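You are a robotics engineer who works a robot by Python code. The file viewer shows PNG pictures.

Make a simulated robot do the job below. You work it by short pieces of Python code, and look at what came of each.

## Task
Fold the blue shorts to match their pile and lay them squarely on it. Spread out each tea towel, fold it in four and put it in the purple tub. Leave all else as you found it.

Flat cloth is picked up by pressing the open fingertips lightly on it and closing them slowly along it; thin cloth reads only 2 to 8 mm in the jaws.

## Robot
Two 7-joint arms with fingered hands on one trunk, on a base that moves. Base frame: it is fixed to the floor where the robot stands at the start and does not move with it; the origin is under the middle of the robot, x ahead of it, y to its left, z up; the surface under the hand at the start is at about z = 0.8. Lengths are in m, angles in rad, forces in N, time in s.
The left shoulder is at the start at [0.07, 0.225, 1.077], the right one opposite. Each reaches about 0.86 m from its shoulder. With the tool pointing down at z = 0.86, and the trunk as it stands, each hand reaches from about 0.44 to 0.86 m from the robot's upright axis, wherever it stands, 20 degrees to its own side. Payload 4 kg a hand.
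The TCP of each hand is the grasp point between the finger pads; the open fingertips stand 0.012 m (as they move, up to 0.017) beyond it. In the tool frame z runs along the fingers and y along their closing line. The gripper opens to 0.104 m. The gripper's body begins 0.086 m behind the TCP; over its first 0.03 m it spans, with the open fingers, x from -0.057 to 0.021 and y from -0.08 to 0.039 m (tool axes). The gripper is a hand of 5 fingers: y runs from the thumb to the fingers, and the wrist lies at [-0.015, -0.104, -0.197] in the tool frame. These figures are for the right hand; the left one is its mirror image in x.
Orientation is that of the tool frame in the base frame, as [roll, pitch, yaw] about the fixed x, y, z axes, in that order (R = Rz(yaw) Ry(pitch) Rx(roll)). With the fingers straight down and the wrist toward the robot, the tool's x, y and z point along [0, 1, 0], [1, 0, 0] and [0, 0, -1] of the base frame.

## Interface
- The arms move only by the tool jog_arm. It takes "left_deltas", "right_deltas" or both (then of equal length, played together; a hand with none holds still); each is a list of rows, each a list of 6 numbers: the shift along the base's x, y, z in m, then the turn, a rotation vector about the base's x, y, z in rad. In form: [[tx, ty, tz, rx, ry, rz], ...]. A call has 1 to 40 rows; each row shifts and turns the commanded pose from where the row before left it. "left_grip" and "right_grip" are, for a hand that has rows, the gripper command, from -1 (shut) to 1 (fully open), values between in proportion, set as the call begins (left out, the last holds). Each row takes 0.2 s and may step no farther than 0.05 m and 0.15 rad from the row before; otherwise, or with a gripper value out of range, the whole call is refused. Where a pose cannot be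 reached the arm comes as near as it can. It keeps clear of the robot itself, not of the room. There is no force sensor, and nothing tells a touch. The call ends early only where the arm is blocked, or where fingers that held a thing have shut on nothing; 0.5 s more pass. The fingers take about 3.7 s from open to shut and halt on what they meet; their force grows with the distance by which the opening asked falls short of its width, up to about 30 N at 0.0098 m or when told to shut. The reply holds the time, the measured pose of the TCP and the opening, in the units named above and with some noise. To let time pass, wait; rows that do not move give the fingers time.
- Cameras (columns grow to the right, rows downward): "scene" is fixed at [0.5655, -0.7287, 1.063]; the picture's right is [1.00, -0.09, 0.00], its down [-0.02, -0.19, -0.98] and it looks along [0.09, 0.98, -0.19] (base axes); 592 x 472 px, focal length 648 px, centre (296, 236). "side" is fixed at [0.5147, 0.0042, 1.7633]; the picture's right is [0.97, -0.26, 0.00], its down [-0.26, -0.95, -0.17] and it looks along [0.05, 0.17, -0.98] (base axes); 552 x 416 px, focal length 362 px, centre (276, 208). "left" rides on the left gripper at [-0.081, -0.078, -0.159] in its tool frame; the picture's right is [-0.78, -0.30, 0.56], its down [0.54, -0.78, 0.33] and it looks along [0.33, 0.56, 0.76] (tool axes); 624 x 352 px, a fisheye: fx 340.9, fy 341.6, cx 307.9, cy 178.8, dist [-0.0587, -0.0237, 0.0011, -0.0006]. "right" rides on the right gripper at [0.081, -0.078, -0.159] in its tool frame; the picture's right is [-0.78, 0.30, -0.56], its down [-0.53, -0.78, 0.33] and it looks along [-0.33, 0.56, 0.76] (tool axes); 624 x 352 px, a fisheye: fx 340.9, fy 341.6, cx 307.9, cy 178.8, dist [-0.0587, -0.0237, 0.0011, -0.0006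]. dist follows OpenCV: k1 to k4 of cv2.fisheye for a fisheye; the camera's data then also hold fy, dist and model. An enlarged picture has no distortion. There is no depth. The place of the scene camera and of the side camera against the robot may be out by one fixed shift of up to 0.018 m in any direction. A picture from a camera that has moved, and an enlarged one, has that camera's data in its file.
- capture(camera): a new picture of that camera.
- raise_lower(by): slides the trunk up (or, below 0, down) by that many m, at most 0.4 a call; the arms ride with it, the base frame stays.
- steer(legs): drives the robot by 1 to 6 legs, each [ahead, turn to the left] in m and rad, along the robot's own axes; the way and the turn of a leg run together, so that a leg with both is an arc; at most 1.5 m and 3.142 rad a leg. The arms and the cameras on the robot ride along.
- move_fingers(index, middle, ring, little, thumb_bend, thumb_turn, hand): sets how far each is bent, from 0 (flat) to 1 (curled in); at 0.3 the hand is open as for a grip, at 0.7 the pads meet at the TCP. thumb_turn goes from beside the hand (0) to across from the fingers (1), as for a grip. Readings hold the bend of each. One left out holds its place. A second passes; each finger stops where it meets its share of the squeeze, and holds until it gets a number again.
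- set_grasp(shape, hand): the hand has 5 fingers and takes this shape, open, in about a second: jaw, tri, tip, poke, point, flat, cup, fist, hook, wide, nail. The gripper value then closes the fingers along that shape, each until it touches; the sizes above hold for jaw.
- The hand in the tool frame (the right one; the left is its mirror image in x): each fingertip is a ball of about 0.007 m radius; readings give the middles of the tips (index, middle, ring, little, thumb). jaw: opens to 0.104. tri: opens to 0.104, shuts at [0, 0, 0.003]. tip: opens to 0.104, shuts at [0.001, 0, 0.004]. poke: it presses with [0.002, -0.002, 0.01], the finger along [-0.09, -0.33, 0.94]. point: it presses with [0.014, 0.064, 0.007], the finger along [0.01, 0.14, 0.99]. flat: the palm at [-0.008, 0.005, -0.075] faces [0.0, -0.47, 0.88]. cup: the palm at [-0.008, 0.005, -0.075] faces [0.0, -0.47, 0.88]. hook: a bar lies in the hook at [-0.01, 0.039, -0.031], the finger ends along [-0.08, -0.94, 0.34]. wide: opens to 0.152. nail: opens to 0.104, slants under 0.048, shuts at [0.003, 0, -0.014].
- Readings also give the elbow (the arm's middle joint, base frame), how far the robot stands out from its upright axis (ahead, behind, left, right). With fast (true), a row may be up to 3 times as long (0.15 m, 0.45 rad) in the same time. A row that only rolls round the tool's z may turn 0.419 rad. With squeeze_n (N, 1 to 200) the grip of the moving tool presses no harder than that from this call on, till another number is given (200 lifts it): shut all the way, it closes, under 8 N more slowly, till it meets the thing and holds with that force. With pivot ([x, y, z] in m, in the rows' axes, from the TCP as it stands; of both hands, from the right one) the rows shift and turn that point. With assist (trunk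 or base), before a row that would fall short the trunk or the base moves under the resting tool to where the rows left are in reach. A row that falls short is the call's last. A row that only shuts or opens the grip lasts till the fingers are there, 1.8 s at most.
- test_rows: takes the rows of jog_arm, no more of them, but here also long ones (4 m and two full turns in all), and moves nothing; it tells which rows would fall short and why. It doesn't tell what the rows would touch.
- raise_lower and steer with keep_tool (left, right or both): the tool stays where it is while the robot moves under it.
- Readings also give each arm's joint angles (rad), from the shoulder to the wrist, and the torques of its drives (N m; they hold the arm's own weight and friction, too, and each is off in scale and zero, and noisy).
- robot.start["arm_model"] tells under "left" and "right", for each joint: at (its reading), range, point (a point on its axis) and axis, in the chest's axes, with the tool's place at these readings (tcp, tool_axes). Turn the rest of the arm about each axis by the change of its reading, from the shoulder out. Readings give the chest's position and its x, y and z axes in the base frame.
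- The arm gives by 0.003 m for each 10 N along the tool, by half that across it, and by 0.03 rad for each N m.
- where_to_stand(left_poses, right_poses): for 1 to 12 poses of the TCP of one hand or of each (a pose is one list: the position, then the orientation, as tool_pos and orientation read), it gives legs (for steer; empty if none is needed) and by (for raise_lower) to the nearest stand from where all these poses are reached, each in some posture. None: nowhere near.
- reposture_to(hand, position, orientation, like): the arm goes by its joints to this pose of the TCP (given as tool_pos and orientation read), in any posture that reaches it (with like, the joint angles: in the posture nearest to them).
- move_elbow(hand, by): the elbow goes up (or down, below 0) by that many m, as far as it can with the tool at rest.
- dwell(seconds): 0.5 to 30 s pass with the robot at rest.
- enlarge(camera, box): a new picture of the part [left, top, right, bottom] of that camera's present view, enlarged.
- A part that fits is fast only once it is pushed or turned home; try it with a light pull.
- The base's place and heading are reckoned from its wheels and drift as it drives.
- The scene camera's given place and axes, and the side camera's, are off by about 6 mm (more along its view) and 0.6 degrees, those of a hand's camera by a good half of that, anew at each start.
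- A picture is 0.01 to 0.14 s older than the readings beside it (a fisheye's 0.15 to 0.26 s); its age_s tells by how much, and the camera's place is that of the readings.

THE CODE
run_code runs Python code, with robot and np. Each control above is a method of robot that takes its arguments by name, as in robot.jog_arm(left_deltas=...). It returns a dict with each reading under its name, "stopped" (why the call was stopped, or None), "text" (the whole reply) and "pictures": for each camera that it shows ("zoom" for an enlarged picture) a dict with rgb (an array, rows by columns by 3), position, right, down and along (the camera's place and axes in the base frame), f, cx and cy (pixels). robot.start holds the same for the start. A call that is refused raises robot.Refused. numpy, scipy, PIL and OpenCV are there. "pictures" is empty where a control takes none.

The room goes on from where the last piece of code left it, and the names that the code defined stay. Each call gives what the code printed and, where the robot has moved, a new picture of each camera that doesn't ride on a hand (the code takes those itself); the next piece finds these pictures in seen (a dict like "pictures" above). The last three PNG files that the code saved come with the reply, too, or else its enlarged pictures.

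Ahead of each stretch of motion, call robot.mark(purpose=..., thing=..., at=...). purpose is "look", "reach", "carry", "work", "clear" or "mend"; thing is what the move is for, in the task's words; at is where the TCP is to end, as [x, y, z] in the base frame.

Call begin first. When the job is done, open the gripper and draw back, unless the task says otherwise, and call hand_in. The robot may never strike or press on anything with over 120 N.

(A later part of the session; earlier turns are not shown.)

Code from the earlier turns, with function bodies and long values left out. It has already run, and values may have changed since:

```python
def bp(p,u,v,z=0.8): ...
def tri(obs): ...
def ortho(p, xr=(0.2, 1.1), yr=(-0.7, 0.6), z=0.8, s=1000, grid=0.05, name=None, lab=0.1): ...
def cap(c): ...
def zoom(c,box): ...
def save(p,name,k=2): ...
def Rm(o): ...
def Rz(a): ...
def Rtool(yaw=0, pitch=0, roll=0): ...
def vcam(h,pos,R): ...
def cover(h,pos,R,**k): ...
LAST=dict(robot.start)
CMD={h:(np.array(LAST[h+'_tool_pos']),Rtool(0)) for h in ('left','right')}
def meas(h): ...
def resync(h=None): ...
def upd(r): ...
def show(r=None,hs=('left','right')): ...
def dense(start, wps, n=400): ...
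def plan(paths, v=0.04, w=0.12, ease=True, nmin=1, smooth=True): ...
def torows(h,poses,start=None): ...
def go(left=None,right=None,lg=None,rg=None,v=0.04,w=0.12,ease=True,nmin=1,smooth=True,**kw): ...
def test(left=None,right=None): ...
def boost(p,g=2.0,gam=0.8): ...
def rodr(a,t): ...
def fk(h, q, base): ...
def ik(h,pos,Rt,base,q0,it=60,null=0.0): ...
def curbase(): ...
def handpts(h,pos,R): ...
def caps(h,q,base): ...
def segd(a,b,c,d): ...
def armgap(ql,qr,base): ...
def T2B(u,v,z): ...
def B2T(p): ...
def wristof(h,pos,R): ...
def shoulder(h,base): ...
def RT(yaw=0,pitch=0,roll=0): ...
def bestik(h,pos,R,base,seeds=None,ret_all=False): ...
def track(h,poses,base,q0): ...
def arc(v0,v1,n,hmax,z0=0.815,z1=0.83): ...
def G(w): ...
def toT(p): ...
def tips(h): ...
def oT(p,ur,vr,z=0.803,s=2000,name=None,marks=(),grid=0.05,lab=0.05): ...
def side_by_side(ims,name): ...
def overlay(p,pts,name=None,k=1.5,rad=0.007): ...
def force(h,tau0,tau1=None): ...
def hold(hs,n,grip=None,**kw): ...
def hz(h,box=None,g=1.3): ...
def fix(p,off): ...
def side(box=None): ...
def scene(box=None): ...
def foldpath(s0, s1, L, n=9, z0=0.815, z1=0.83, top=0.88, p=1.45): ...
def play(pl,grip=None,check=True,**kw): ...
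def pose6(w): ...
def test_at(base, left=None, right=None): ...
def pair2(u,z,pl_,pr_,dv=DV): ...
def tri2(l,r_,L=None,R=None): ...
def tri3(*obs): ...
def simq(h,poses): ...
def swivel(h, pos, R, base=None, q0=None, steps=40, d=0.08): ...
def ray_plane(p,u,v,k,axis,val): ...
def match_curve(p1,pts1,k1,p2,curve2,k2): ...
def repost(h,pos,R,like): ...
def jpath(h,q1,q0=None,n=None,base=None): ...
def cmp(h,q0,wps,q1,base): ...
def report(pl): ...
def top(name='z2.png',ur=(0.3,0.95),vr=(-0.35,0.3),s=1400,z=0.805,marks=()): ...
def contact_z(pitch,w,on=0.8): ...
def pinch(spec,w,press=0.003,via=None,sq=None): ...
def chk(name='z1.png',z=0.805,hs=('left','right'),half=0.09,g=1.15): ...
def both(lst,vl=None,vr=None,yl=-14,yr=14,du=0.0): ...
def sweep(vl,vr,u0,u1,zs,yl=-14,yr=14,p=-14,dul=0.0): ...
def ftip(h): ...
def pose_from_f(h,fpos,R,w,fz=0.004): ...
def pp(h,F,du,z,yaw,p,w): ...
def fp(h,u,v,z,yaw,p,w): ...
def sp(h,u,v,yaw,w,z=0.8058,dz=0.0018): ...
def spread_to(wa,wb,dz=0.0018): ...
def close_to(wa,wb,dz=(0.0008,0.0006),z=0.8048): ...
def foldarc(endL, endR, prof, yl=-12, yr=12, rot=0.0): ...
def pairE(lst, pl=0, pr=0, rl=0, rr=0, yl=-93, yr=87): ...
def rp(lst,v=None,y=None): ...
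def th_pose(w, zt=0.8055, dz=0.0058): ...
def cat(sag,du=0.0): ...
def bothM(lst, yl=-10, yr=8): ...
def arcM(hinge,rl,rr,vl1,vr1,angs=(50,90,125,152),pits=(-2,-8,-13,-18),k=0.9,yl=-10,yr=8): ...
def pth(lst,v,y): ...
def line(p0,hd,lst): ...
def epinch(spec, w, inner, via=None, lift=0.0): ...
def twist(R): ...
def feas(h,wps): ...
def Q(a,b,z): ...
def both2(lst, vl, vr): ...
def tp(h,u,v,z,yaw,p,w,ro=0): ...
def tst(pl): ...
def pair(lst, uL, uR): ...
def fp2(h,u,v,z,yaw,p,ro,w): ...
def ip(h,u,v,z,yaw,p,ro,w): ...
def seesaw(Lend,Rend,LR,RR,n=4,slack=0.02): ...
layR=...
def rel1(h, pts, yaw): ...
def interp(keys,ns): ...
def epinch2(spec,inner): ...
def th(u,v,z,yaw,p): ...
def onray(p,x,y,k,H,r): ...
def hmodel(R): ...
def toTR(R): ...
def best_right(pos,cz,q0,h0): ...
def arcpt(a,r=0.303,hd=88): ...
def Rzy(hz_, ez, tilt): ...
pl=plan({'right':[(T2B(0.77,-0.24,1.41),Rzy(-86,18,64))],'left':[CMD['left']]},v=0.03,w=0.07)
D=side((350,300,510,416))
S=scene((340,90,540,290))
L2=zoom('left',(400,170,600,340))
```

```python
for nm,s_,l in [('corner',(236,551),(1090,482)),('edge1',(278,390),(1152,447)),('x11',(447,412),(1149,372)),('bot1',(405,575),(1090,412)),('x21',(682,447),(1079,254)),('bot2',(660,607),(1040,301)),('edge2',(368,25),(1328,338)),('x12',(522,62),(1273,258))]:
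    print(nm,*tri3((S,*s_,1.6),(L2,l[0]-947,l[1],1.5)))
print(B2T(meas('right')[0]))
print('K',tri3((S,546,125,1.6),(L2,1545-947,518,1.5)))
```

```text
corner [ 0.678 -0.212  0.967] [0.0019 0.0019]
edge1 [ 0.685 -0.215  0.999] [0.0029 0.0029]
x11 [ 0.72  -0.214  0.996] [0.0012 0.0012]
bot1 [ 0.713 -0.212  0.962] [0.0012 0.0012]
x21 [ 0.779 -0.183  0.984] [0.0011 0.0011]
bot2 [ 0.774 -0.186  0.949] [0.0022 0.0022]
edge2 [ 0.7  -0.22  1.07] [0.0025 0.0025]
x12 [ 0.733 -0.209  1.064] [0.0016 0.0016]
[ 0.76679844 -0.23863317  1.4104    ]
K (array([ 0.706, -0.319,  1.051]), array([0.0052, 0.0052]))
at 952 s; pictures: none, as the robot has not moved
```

```python
RG=RT(76,0,-58); PG=T2B(0.703,-0.214,0.987)
full=plan({'left':[(T2B(0.645,-0.195,1.005),RT(70,0,-58)),(PG,RG)],'right':[CMD['right']]*2},v=0.025,w=0.09); report(full); print(tst({'left':full['left']})[:80])
pl=plan({'left':[(T2B(0.632,-0.165,1.015),RT(63,0,-57)),(T2B(0.668,-0.207,0.997),RT(74,0,-58))]},v=0.022,w=0.09)
robot.mark(purpose='reach',thing='teal tea towel, second corner',at=list(map(float,PG)))
play(pl); show()
S=scene((300,90,540,290)); L2=zoom('left',(230,140,450,340))
side_by_side([overlay(boost(S,1.7,0.8),tips('left')[[0,1,4]],k=1.6),overlay(L2,[],k=1.5)],'z1.png')
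```

```text
left 10 rows; ikerr 0.0003 elbow end [0.43 0.03 1.08] minz 1.07 max v 0.27 wrist minz 1.08 q end [ 0.87 -0.07 -1.4   1.38 -0.29 -1.85  2.85] margin [1.99 0.34 1.11 0.24 2.56 0.05 0.15] max step 0.13
right 10 rows; ikerr 0.0001 elbow end [ 0.48 -0.32  1.39] minz 1.39 max v -0.32 wrist minz 1.32 q end [ 1.94 -0.15 -2.1   1.05  0.17 -1.93  0.29] margin [1.03 0.26 0.46 1.02 2.7  0.08 2.71] max step 0.0
span [0.422 0.434] gap 0.1
every row is in reach
left fingertips at the last pose, as now bent (base frame)
t 953.8 stopped: None base [0.0964, -0.1605, -0.067] chest z 1.2843
  left [ 0.6523 -0.2476  0.9981] err [-1.8 -0.2  1.1] 0.1deg w 0.0548 q [0.752, -0.028, -1.323, 1.567, -0.438, -1.904, 2.728] elb [0.407, 0.016, 1.047]
  right [ 0.7506 -0.2849  1.4105] err [-3.3  1.7  0.5] 0.5deg w 0.0 q [1.944, -0.143, -2.103, 1.07, 0.162, -1.941, 0.295] elb [0.461, -0.345, 1.393]
at 955 s; pictures: scene, side, z1.png
```

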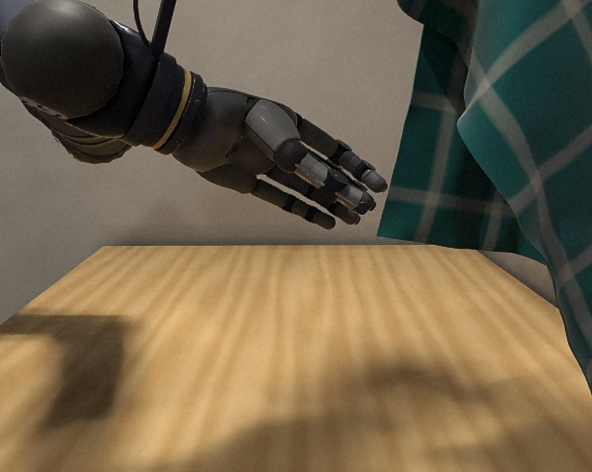

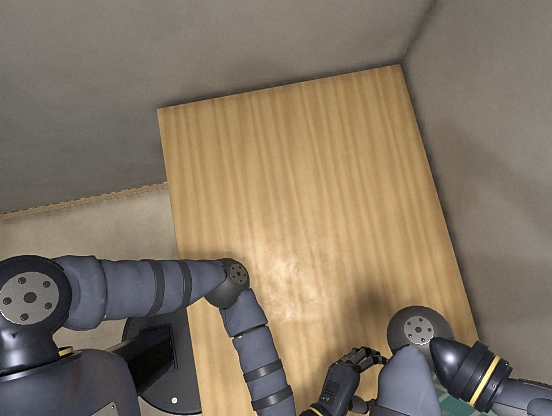

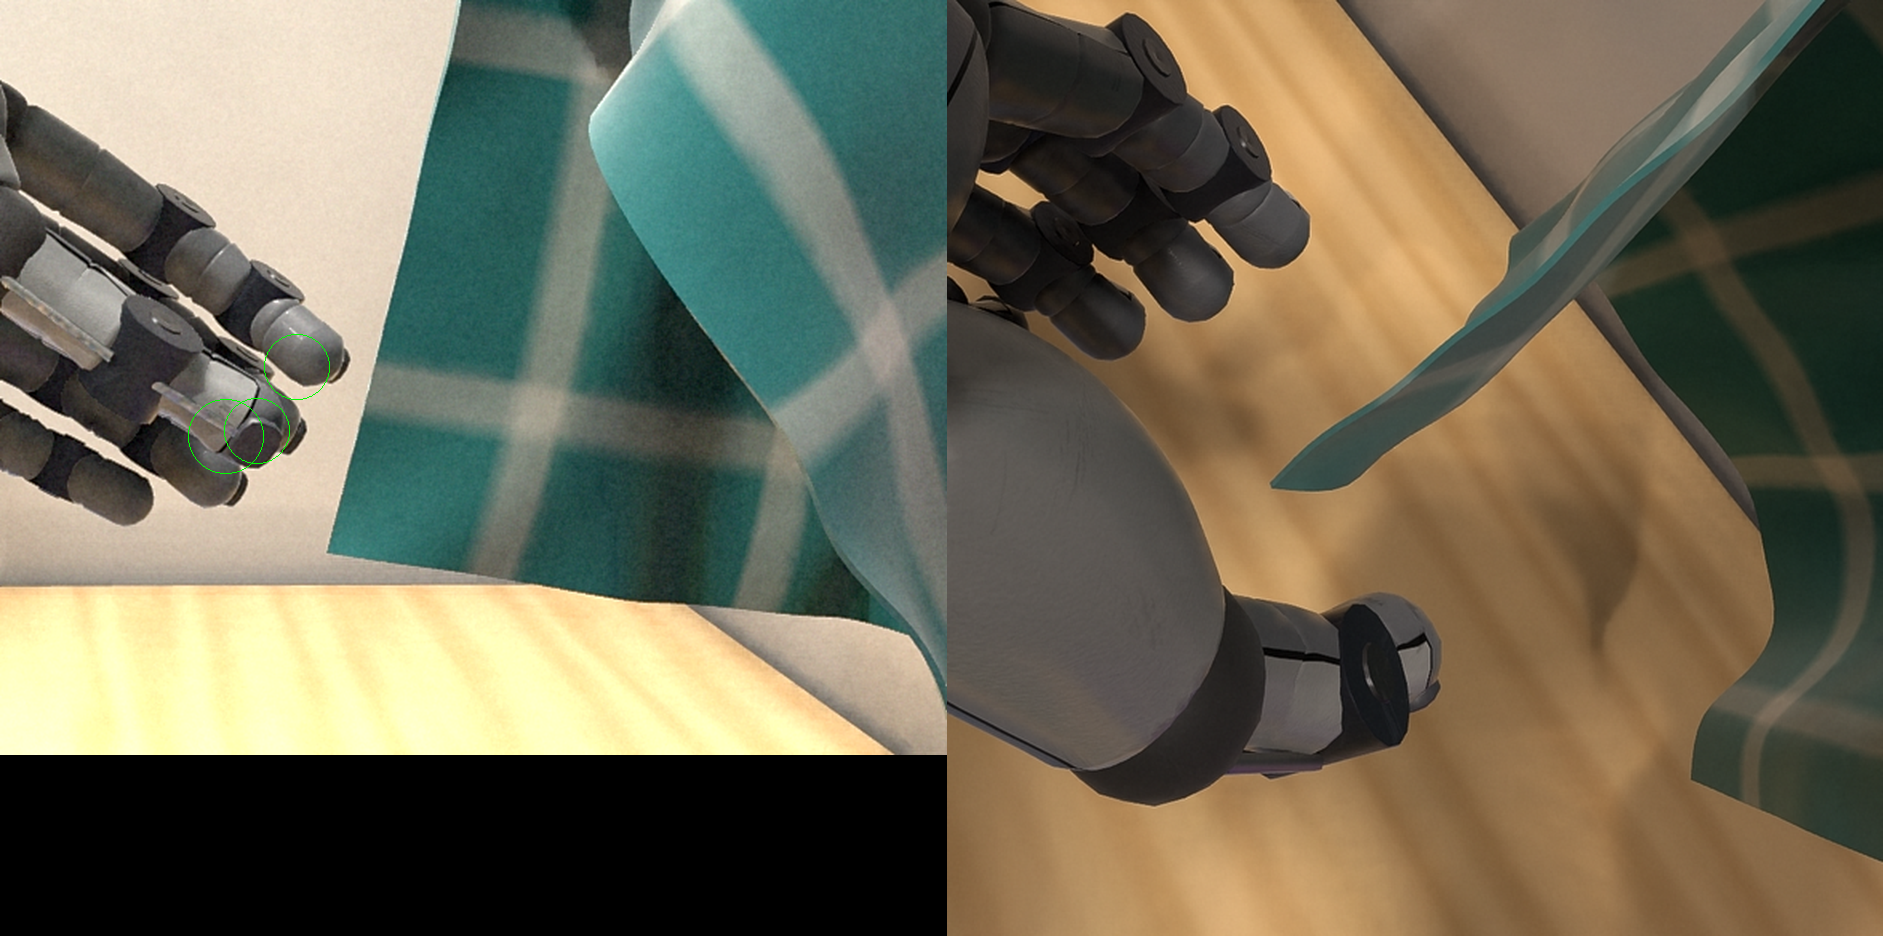

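```python
C,res=tri3((S,327,552,1.6),(L2,1271-947,487,1.5)); print(C,res)
PG=T2B(C[0]+0.025,-0.214,C[2]+0.020)
play(plan({'left':[(PG,RG)]},v=0.015))
S1=scene((300,90,540,290))
play(plan({'left':[(PG,RG)]},nmin=10,ease=False),{'left':-1},check=False); show(); print(LAST['left_fingertips'],LAST['right_fingertips'])
S=scene((300,90,540,290))
side_by_side([overlay(boost(S,1.7,0.8),tips('left')[[0,1,4]],k=1.6),hz('left')],'z1.png')
```

```text
[ 0.681 -0.208  0.966] [0.0025 0.0025]
t 963.3 stopped: None base [0.0964, -0.1605, -0.067] chest z 1.2847
  left [ 0.6903 -0.2572  0.9861] err [-1.3 -0.5  0.1] 0.1deg w 0.0 q [0.864, -0.072, -1.386, 1.37, -0.3, -1.836, 2.847] elb [0.429, 0.0, 1.075]
  right [ 0.7509 -0.2852  1.4103] err [-3.   1.4  0.3] 0.5deg w 0.0 q [1.944, -0.143, -2.103, 1.072, 0.162, -1.941, 0.297] elb [0.461, -0.345, 1.393]
[[-0.0078, 0.0037, 0.005], [0.0115, 0.002, 0.0031], [0.0275, -0.0015, 0.0004], [0.0426, 0.0009, -0.0123], [0.0001, -0.0049, 0.0034]] [[0.0045, 0.0065, 0.0047], [-0.0124, 0.0037, 0.005], [-0.0276, 0.0, 0.0001], [-0.043, 0.0013, -0.0121], [-0.0024, -0.0035, 0.0041]]
at 964 s; pictures: scene, side, z1.png
```

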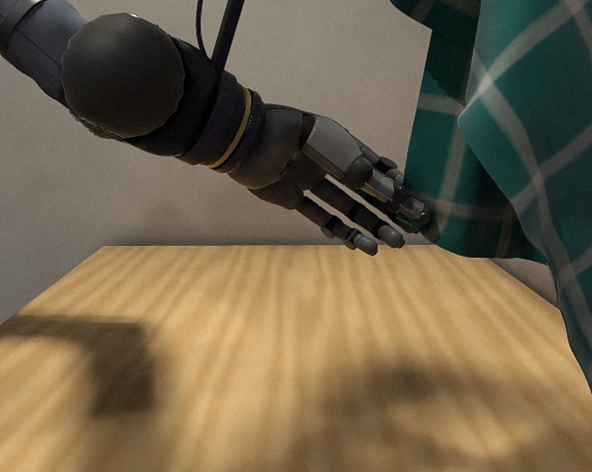

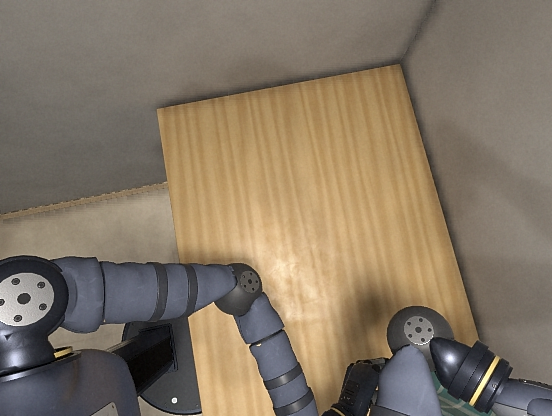

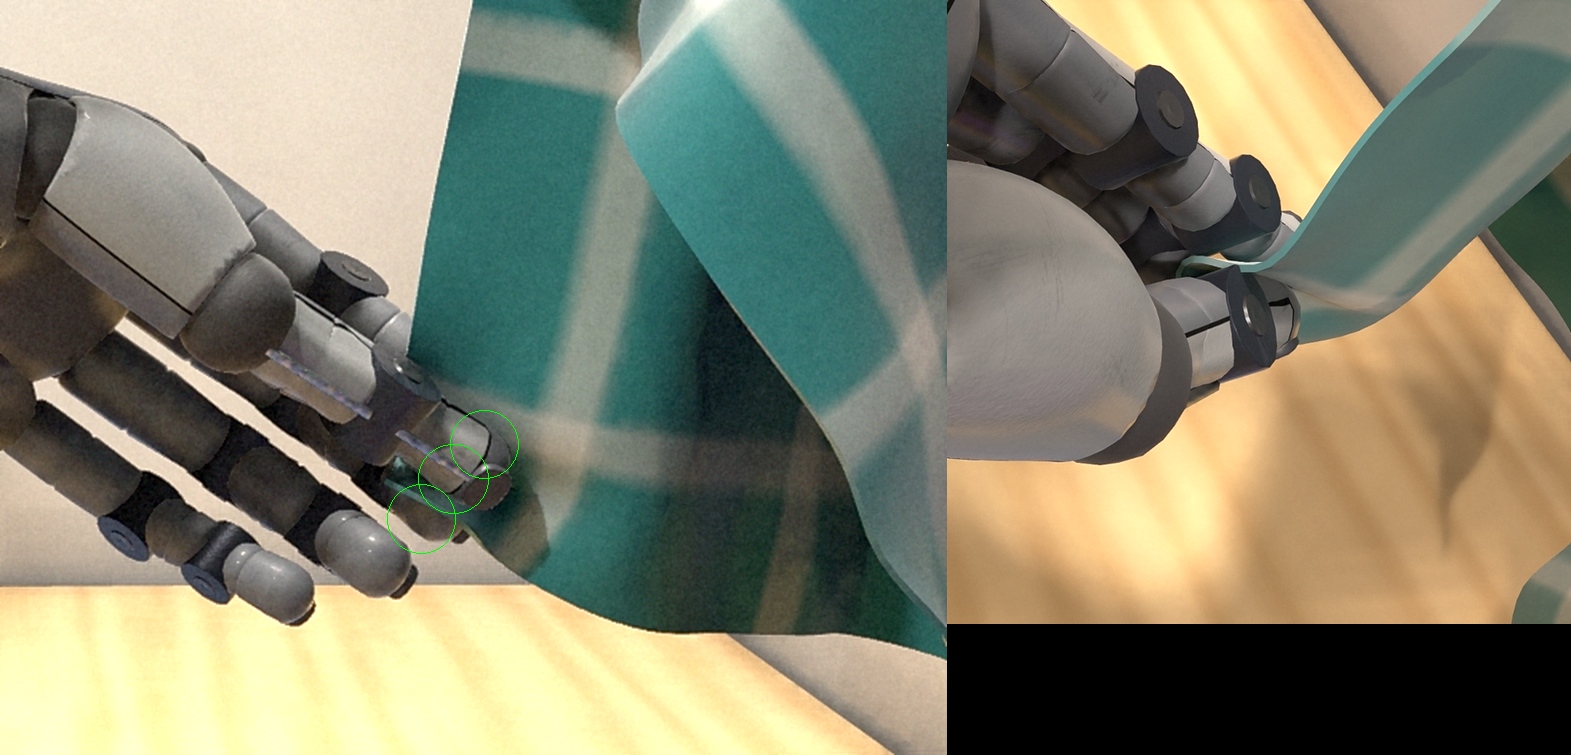

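```python
wl=[(T2B(0.72,-0.13,1.00),RT(55,3,-52)),(T2B(0.745,-0.025,1.04),RT(30,10,-38)),(T2B(0.77,0.07,1.10),RT(8,18,-18)),(T2B(0.79,0.122,1.16),RT(-10,24))]
wr=[(T2B(0.775,-0.272,1.385),Rzy(-45,0,56)),(T2B(0.78,-0.29,1.345),Rzy(-25,-25,25)),(T2B(0.785,-0.295,1.26),RT(-3,38,0)),(T2B(0.79,-0.291,1.16),RT(10,24))]
pl=plan({'left':wl,'right':wr},v=0.035,w=0.115); report(pl); print(tst(pl)[:100]); print(layR)
```

```text
left 23 rows; ikerr 0.0003 elbow end [0.36 0.34 1.29] minz 1.07 max v 0.34 wrist minz 1.08 q end [ 1.62  1.03 -1.59  1.7   0.9  -0.7   0.82] margin [1.35 0.36 0.97 0.63 1.96 0.19 0.18] max step 0.17
right 23 rows; ikerr 0.0 elbow end [ 0.43 -0.59  1.3 ] minz 1.3 max v -0.33 wrist minz 1.3 q end [ 1.63  0.73 -1.6   1.73  0.69 -0.93  1.15] margin [0.95 0.29 0.49 0.63 2.18 0.08 1.61] max step 0.13
span [0.399 0.429] gap 0.063
every row is in reach
left fingertips at the last pose, as now bent (base frame): [[0.798, 0.064, 1.
[(0.785, 1.135, 22, 0, 0.003), (0.73, 1.1, 18, 0, 0.003), (0.64, 1.03, 8, 0, 0.003), (0.545, 0.945, -6, -0.002, 0.002), (0.465, 0.872, -16, -0.004, 0), (0.428, 0.84, -20, -0.005, 0)]
at 966 s; pictures: scene, side
```

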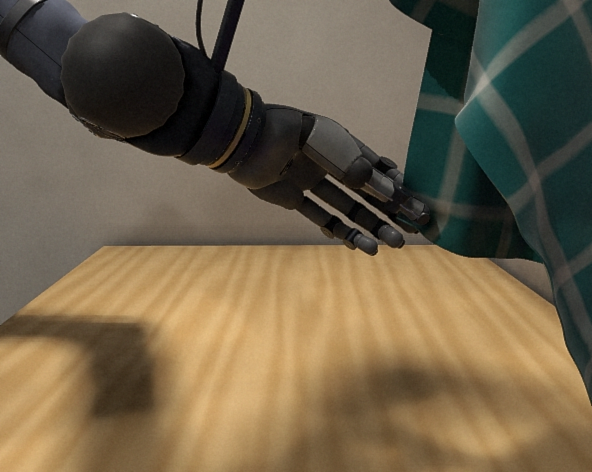

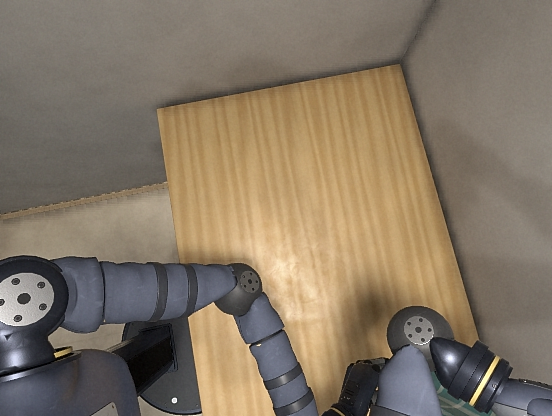

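```python
robot.mark(purpose='work',thing='teal tea towel, spread out',at=list(map(float,T2B(0.79,0.122,1.16))))
play(pl); upd(robot.dwell(seconds=0.8)); show(); print(LAST['left_fingertips'],LAST['right_fingertips'])
side_by_side([overlay(cap('left'),[],k=1.5),overlay(cap('right'),[],k=1.5)],'z2.png')
side_by_side([hz('left'),hz('right')],'z1.png')
```

```text
t 972.2 stopped: None base [0.0964, -0.1605, -0.067] chest z 1.2841
  left [0.7948 0.0726 1.1602] err [-1.2 -0.9  0.2] 0.5deg w 0.0 q [1.524, 1.035, -1.468, 1.705, 0.888, -0.742, 0.789] elb [0.383, 0.321, 1.278]
  right [ 0.7682 -0.3375  1.1604] err [-2.6  1.2  0.4] 0.2deg w 0.0 q [1.543, 0.731, -1.491, 1.738, 0.67, -0.977, 1.094] elb [0.397, -0.611, 1.279]
[[-0.0078, 0.0037, 0.005], [0.0111, 0.003, 0.0034], [0.0275, -0.0015, 0.0004], [0.0426, 0.0009, -0.0123], [0.0009, -0.002, 0.0018]] [[0.0047, 0.0058, 0.005], [-0.0122, 0.0027, 0.0057], [-0.0276, 0.0, 0.0001], [-0.043, 0.0013, -0.0121], [-0.0028, -0.0036, 0.0041]]
at 974 s; pictures: scene, side, z2.png, z1.png
```

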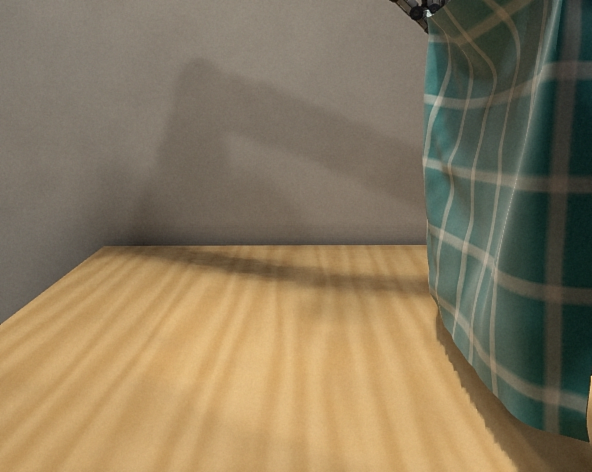

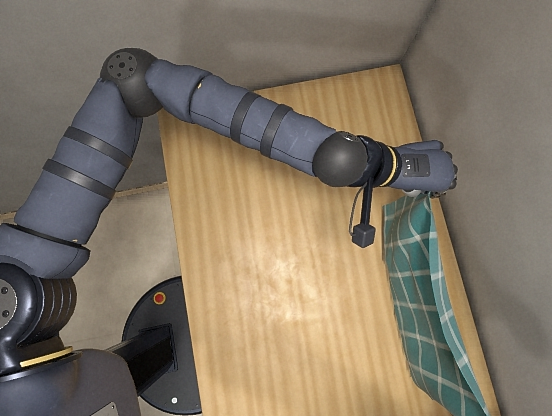

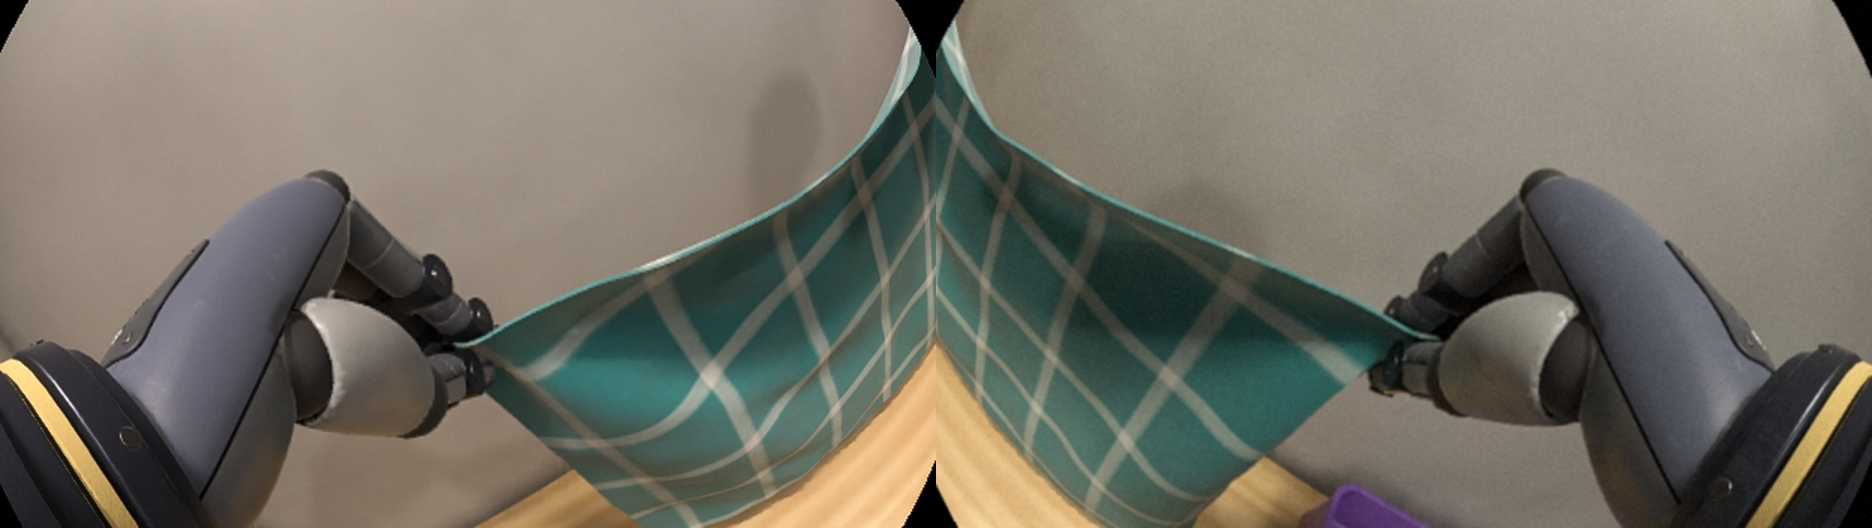

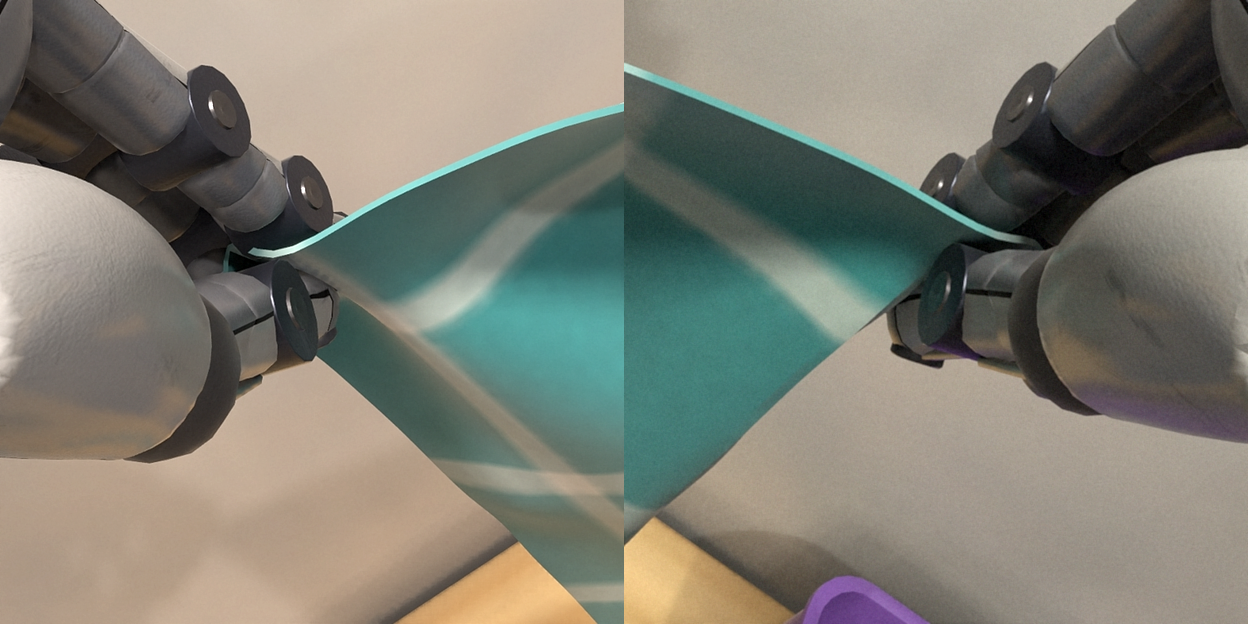

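```python
VL,VR=0.139,-0.291
pl=plan(bothM(layR,yl=-12,yr=12),v=0.03); report(pl)
robot.mark(purpose='work',thing='teal tea towel, spread flat on the table',at=list(map(float,T2B(0.428,VR,0.84))))
play(pl); upd(robot.dwell(seconds=0.5)); show(); print(LAST['left_fingertips'],LAST['right_fingertips'])
top('z2.png',ur=(0.3,0.85),vr=(-0.38,0.25),s=1800)
side_by_side([overlay(cap('left'),[],k=1.5),overlay(cap('right'),[],k=1.5)],'z1.png')
```

```text
left 18 rows; ikerr 0.0002 elbow end [0.26 0.39 1.23] minz 1.23 max v 0.39 wrist minz 1.06 q end [ 1.03  1.32 -1.85  2.2   0.61 -0.87  1.06] margin [1.45 1.21 0.71 0.3  1.88 1.13 1.95] max step 0.09
right 18 rows; ikerr 0.0002 elbow end [ 0.38 -0.61  1.16] minz 1.16 max v -0.59 wrist minz 1.06 q end [ 1.03  0.81 -1.84  2.21  0.55 -1.25  1.43] margin [1.44 1.13 0.72 0.29 2.18 0.76 1.58] max step 0.09
span [0.424 0.431] gap 0.222
t 979.1 stopped: None base [0.0964, -0.1605, -0.067] chest z 1.2851
  left [0.4291 0.1119 0.8405] err [-1.6 -1.   0.5] 0.4deg w 0.0 q [1.049, 1.318, -1.883, 2.211, 0.595, -0.874, 1.08] elb [0.286, 0.368, 1.229]
  right [ 0.4068 -0.3149  0.8399] err [-2.6  1.7 -0.1] 0.3deg w 0.0 q [1.028, 0.81, -1.848, 2.21, 0.541, -1.248, 1.438] elb [0.341, -0.628, 1.156]
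[[-0.0078, 0.0037, 0.005], [0.0111, 0.003, 0.0034], [0.0275, -0.0015, 0.0004], [0.0426, 0.0009, -0.0123], [0.0009, -0.002, 0.0018]] [[0.0044, 0.0082, 0.0048], [-0.0123, 0.005, 0.0055], [-0.0276, 0.0, 0.0001], [-0.043, 0.0013, -0.0121], [-0.0031, -0.0026, 0.0038]]
at 979 s; pictures: scene, side, z2.png, z1.png
```

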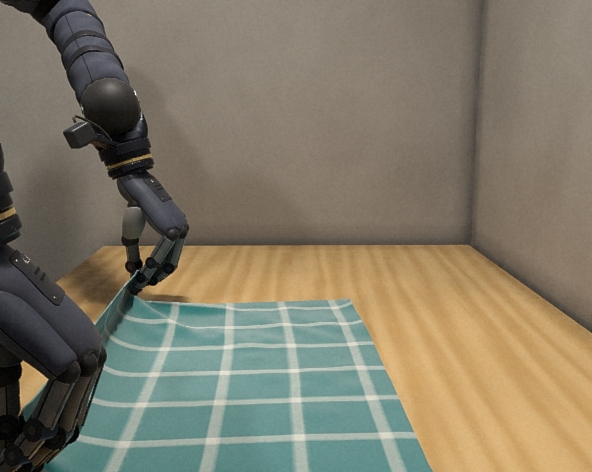

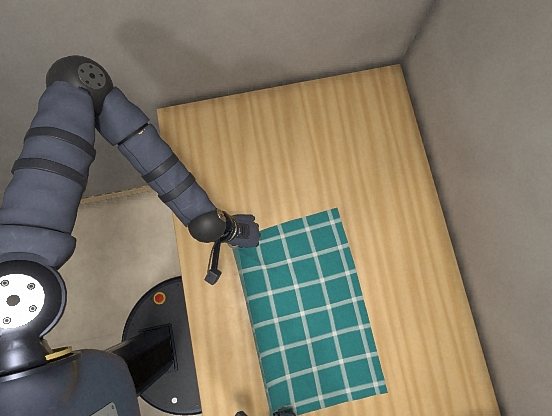

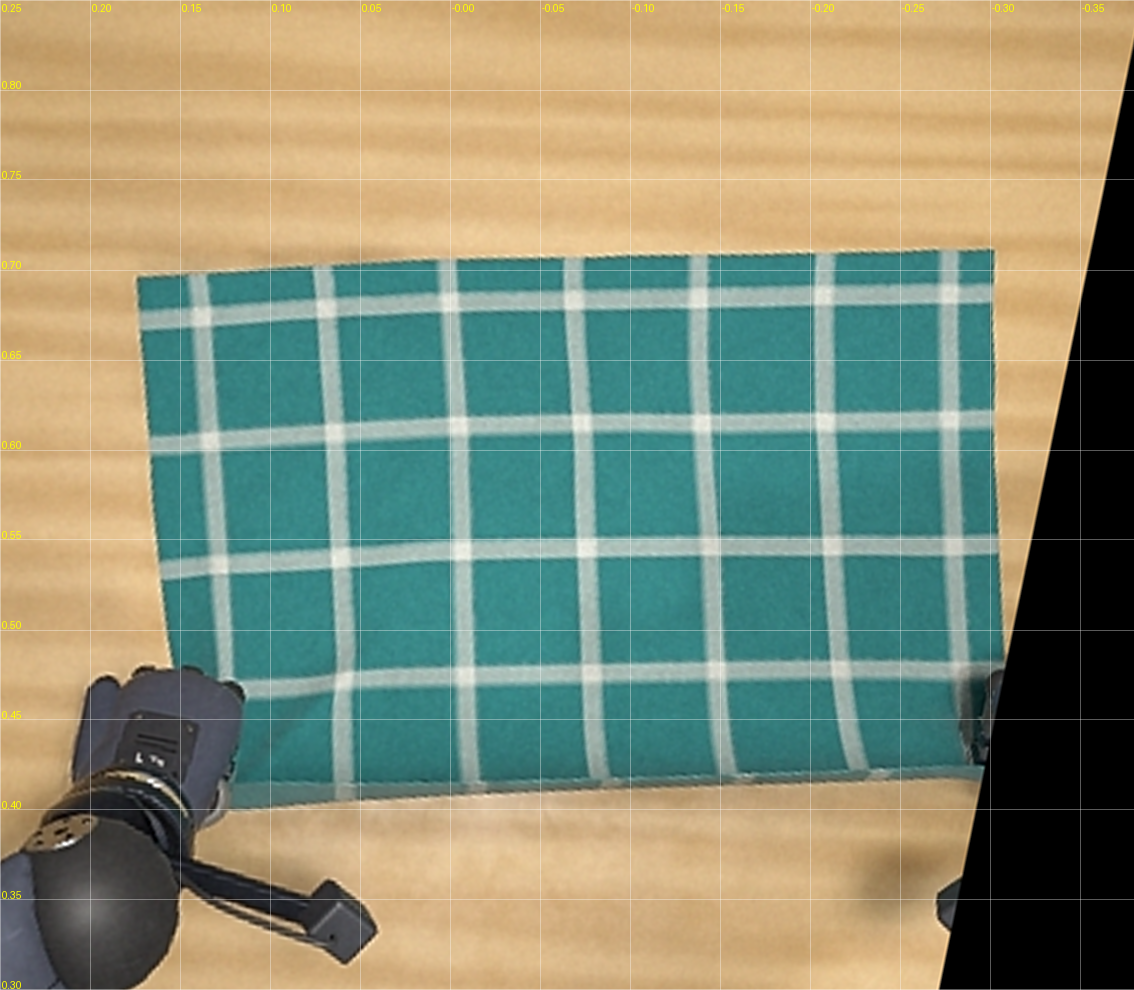

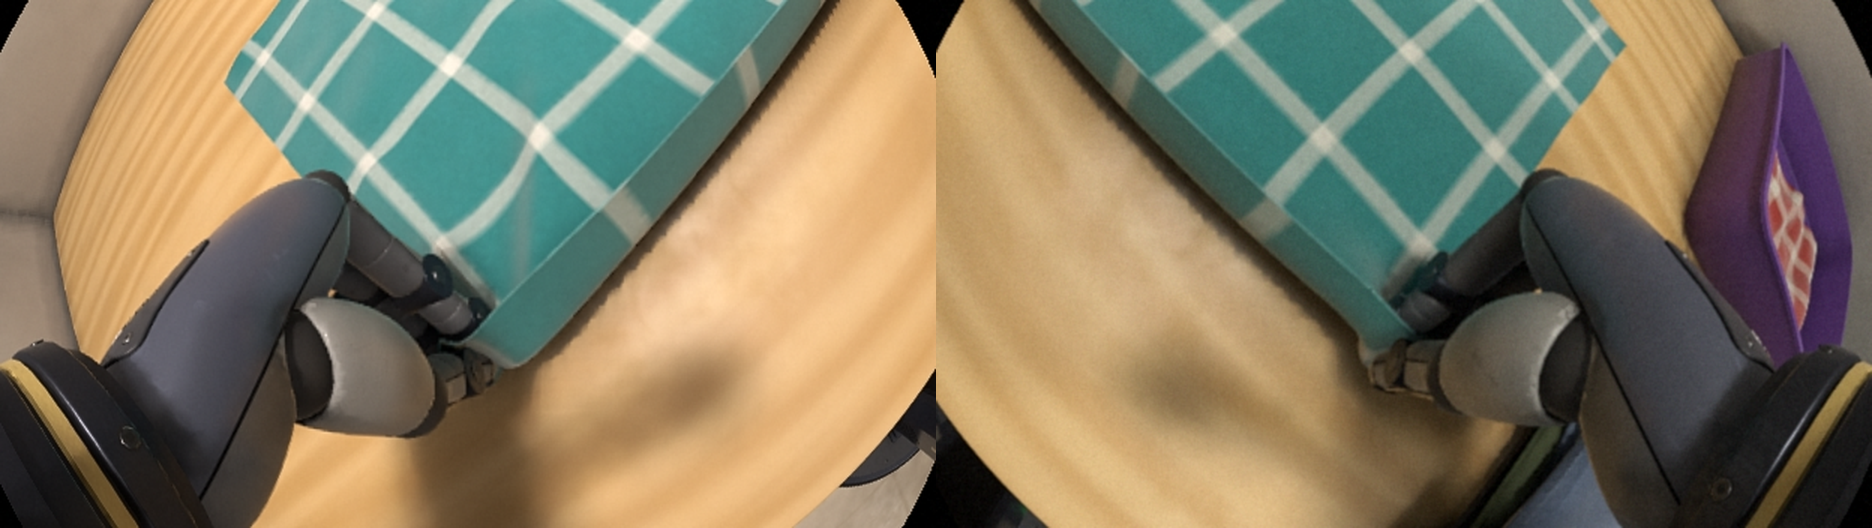

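```python
farL,farR=0.697,0.711; vl1,vr1=0.152,-0.282
A=arcM({'left':farL-0.168,'right':farR-0.168},0.147,0.148,vl1,vr1,pits=(-16,-17,-20,-25),k=0.78,yl=-10,yr=10)
A['left'].append((T2B(farL-0.028,vl1,0.828),RT(-8,-32))); A['right'].append((T2B(farR-0.028,vr1,0.828),RT(8,-32)))
for h in A: print(h,[B2T(p).round(3).tolist() for p,R in A[h]])
pl=plan(A,v=0.025); report(pl)
robot.mark(purpose='work',thing='teal tea towel, first fold',at=list(map(float,A['right'][-1][0])))
play(pl); show(); print(LAST['left_fingertips'],LAST['right_fingertips'])
top('z2.png',ur=(0.42,0.82),vr=(-0.38,0.25),s=1800); chk('z1.png',z=0.805,half=0.07)
```

```text
left [[0.435, 0.143, 0.9], [0.529, 0.146, 0.927], [0.613, 0.149, 0.906], [0.659, 0.151, 0.866], [0.669, 0.152, 0.828]]
right [[0.448, -0.288, 0.9], [0.543, -0.286, 0.927], [0.628, -0.284, 0.907], [0.674, -0.282, 0.866], [0.683, -0.282, 0.828]]
left 16 rows; ikerr 0.0 elbow end [0.43 0.26 1.19] minz 1.19 max v 0.39 wrist minz 1.05 q end [ 1.21  0.69 -1.72  1.08  1.46 -1.03  0.31] margin [1.66 1.09 0.69 0.18 1.4  0.98 1.95] max step 0.17
right 16 rows; ikerr 0.0003 elbow end [ 0.47 -0.47  1.16] minz 1.16 max v -0.47 wrist minz 1.05 q end [ 1.19  0.33 -1.65  1.    1.31 -1.13  0.6 ] margin [1.68 0.73 0.73 0.19 1.55 0.67 1.55] max step 0.18
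span [0.43  0.434] gap 0.211
t 982.7 stopped: None base [0.0964, -0.1605, -0.067] chest z 1.2852
  left [0.6752 0.1095 0.8284] err [-1.8 -1.4  0.4] 0.3deg w 0.0 q [1.204, 0.696, -1.7, 1.1, 1.445, -1.033, 0.319] elb [0.44, 0.239, 1.188]
  right [ 0.6613 -0.3214  0.8286] err [-3.2  1.8  0.6] 0.1deg w 0.0 q [1.173, 0.337, -1.62, 1.016, 1.281, -1.154, 0.607] elb [0.438, -0.498, 1.161]
[[-0.0076, 0.0048, 0.0053], [0.0111, 0.003, 0.0034], [0.0275, -0.0015, 0.0004], [0.0426, 0.0009, -0.0123], [0.0009, -0.002, 0.0018]] [[0.0042, 0.008, 0.0057], [-0.0119, 0.0055, 0.0069], [-0.0276, 0.0, 0.0001], [-0.043, 0.0013, -0.0121], [-0.0021, -0.0022, 0.0037]]
at 983 s; pictures: scene, side, z2.png, z1.png
```

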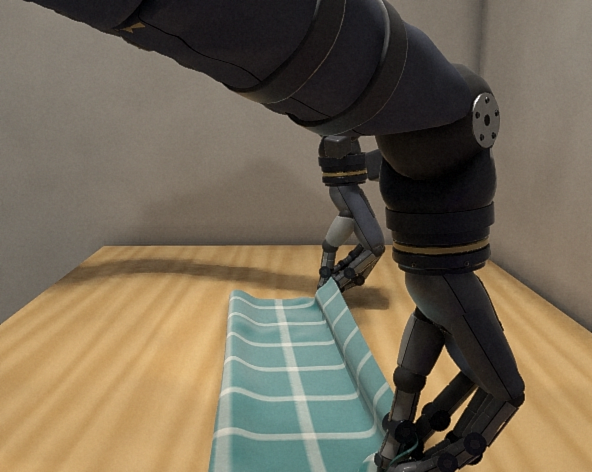

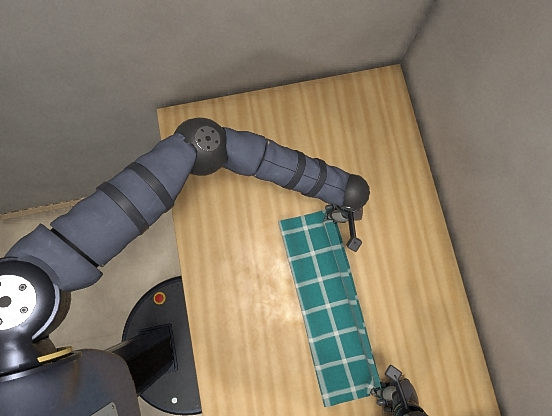

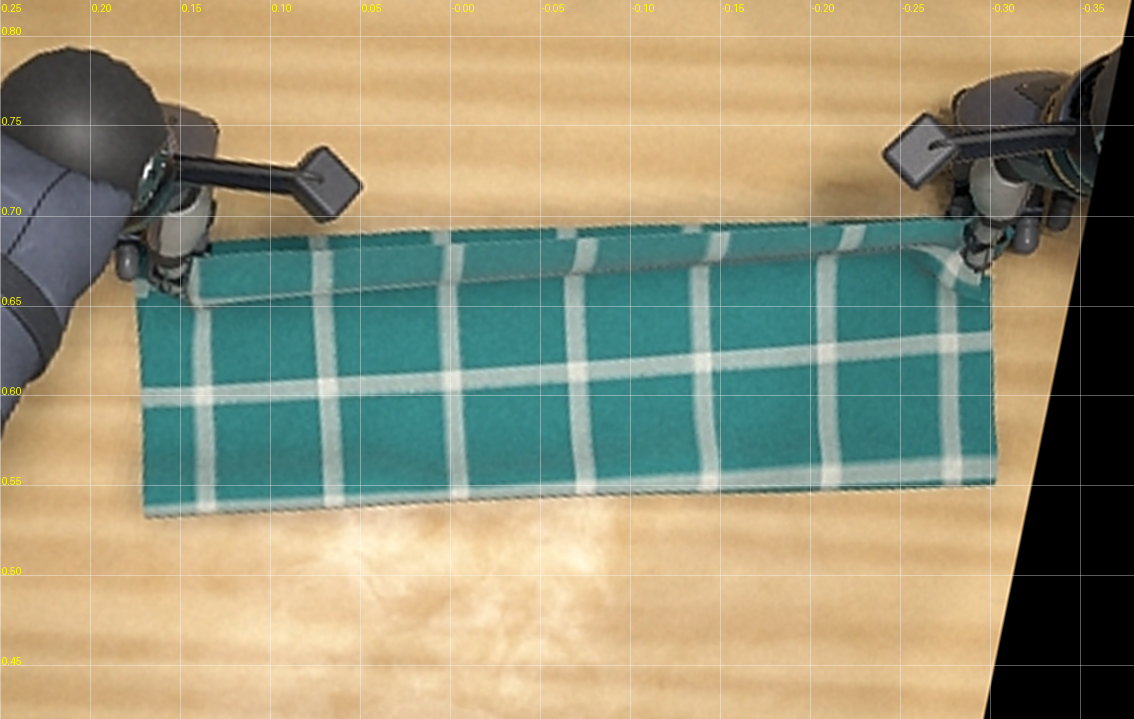

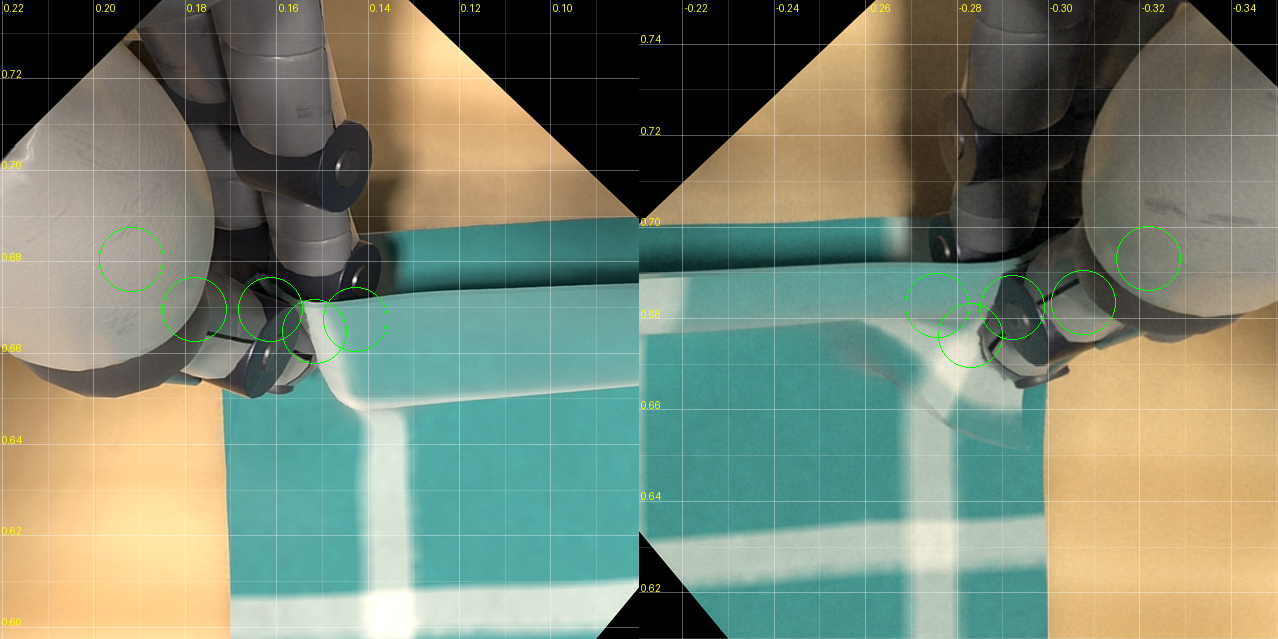

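```python
def W2(lst):
    return {'left':[(T2B(u+0.000,vl1-0.001,z),RT(-10 if i<len(lst)-1 else -8,p)) for i,(u,z,p,d) in enumerate(lst)],
            'right':[(T2B(u+d,vr1+0.001,z),RT(10 if i<len(lst)-1 else 8,p)) for i,(u,z,p,d) in enumerate(lst)]}
back=W2([(0.645,0.872,-25,0.012),(0.59,0.915,-20,0.012),(0.515,0.934,-17,0.008)])
pl=plan(back,v=0.028); report(pl)
robot.mark(purpose='mend',thing='teal tea towel, even the first fold',at=list(map(float,T2B(0.65,vr1,0.828))))
play(pl)
S0=scene()
fwd=W2([(0.592,0.906,-20,0.004),(0.638,0.866,-25,0.004),(0.648,0.828,-32,0.003)])
pl=plan(fwd,v=0.025); report(pl); play(pl); show()
top('z2.png',ur=(0.42,0.82),vr=(-0.38,0.25),s=1800); chk('z1.png',z=0.805,half=0.07)
```

```text
left 9 rows; ikerr 0.0 elbow end [0.27 0.39 1.26] minz 1.2 max v 0.39 wrist minz 1.06 q end [ 1.3   1.32 -1.74  2.14  1.   -1.01  0.86] margin [1.65 1.15 0.83 0.37 1.45 0.98 2.14] max step 0.18
right 9 rows; ikerr 0.0 elbow end [ 0.41 -0.6   1.21] minz 1.17 max v -0.49 wrist minz 1.06 q end [ 1.26  0.78 -1.68  2.14  0.86 -1.32  1.32] margin [1.69 0.78 0.89 0.38 1.61 0.69 1.68] max step 0.2
span [0.432 0.434] gap 0.212
left 9 rows; ikerr 0.0 elbow end [0.41 0.28 1.19] minz 1.19 max v 0.38 wrist minz 1.05 q end [ 1.21  0.75 -1.72  1.21  1.41 -1.03  0.38] margin [1.67 1.15 0.84 0.42 1.45 0.98 2.18] max step 0.15
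right 9 rows; ikerr 0.0 elbow end [ 0.46 -0.49  1.16] minz 1.16 max v -0.49 wrist minz 1.05 q end [ 1.18  0.41 -1.67  1.19  1.26 -1.14  0.72] margin [1.7  0.81 0.89 0.42 1.61 0.7  1.72] max step 0.16
span [0.432 0.432] gap 0.209
t 988.4 stopped: None base [0.0964, -0.1605, -0.067] chest z 1.284
  left [0.6544 0.1106 0.8283] err [-1.6 -0.6  0.3] 0.2deg w 0.0 q [1.201, 0.759, -1.707, 1.22, 1.403, -1.03, 0.389] elb [0.429, 0.257, 1.19]
  right [ 0.6307 -0.3195  0.8285] err [-1.9  0.7  0.5] 0.3deg w 0.0 q [1.189, 0.421, -1.682, 1.21, 1.258, -1.134, 0.74] elb [0.43, -0.524, 1.167]
at 988 s; pictures: scene, side, z2.png, z1.png
```

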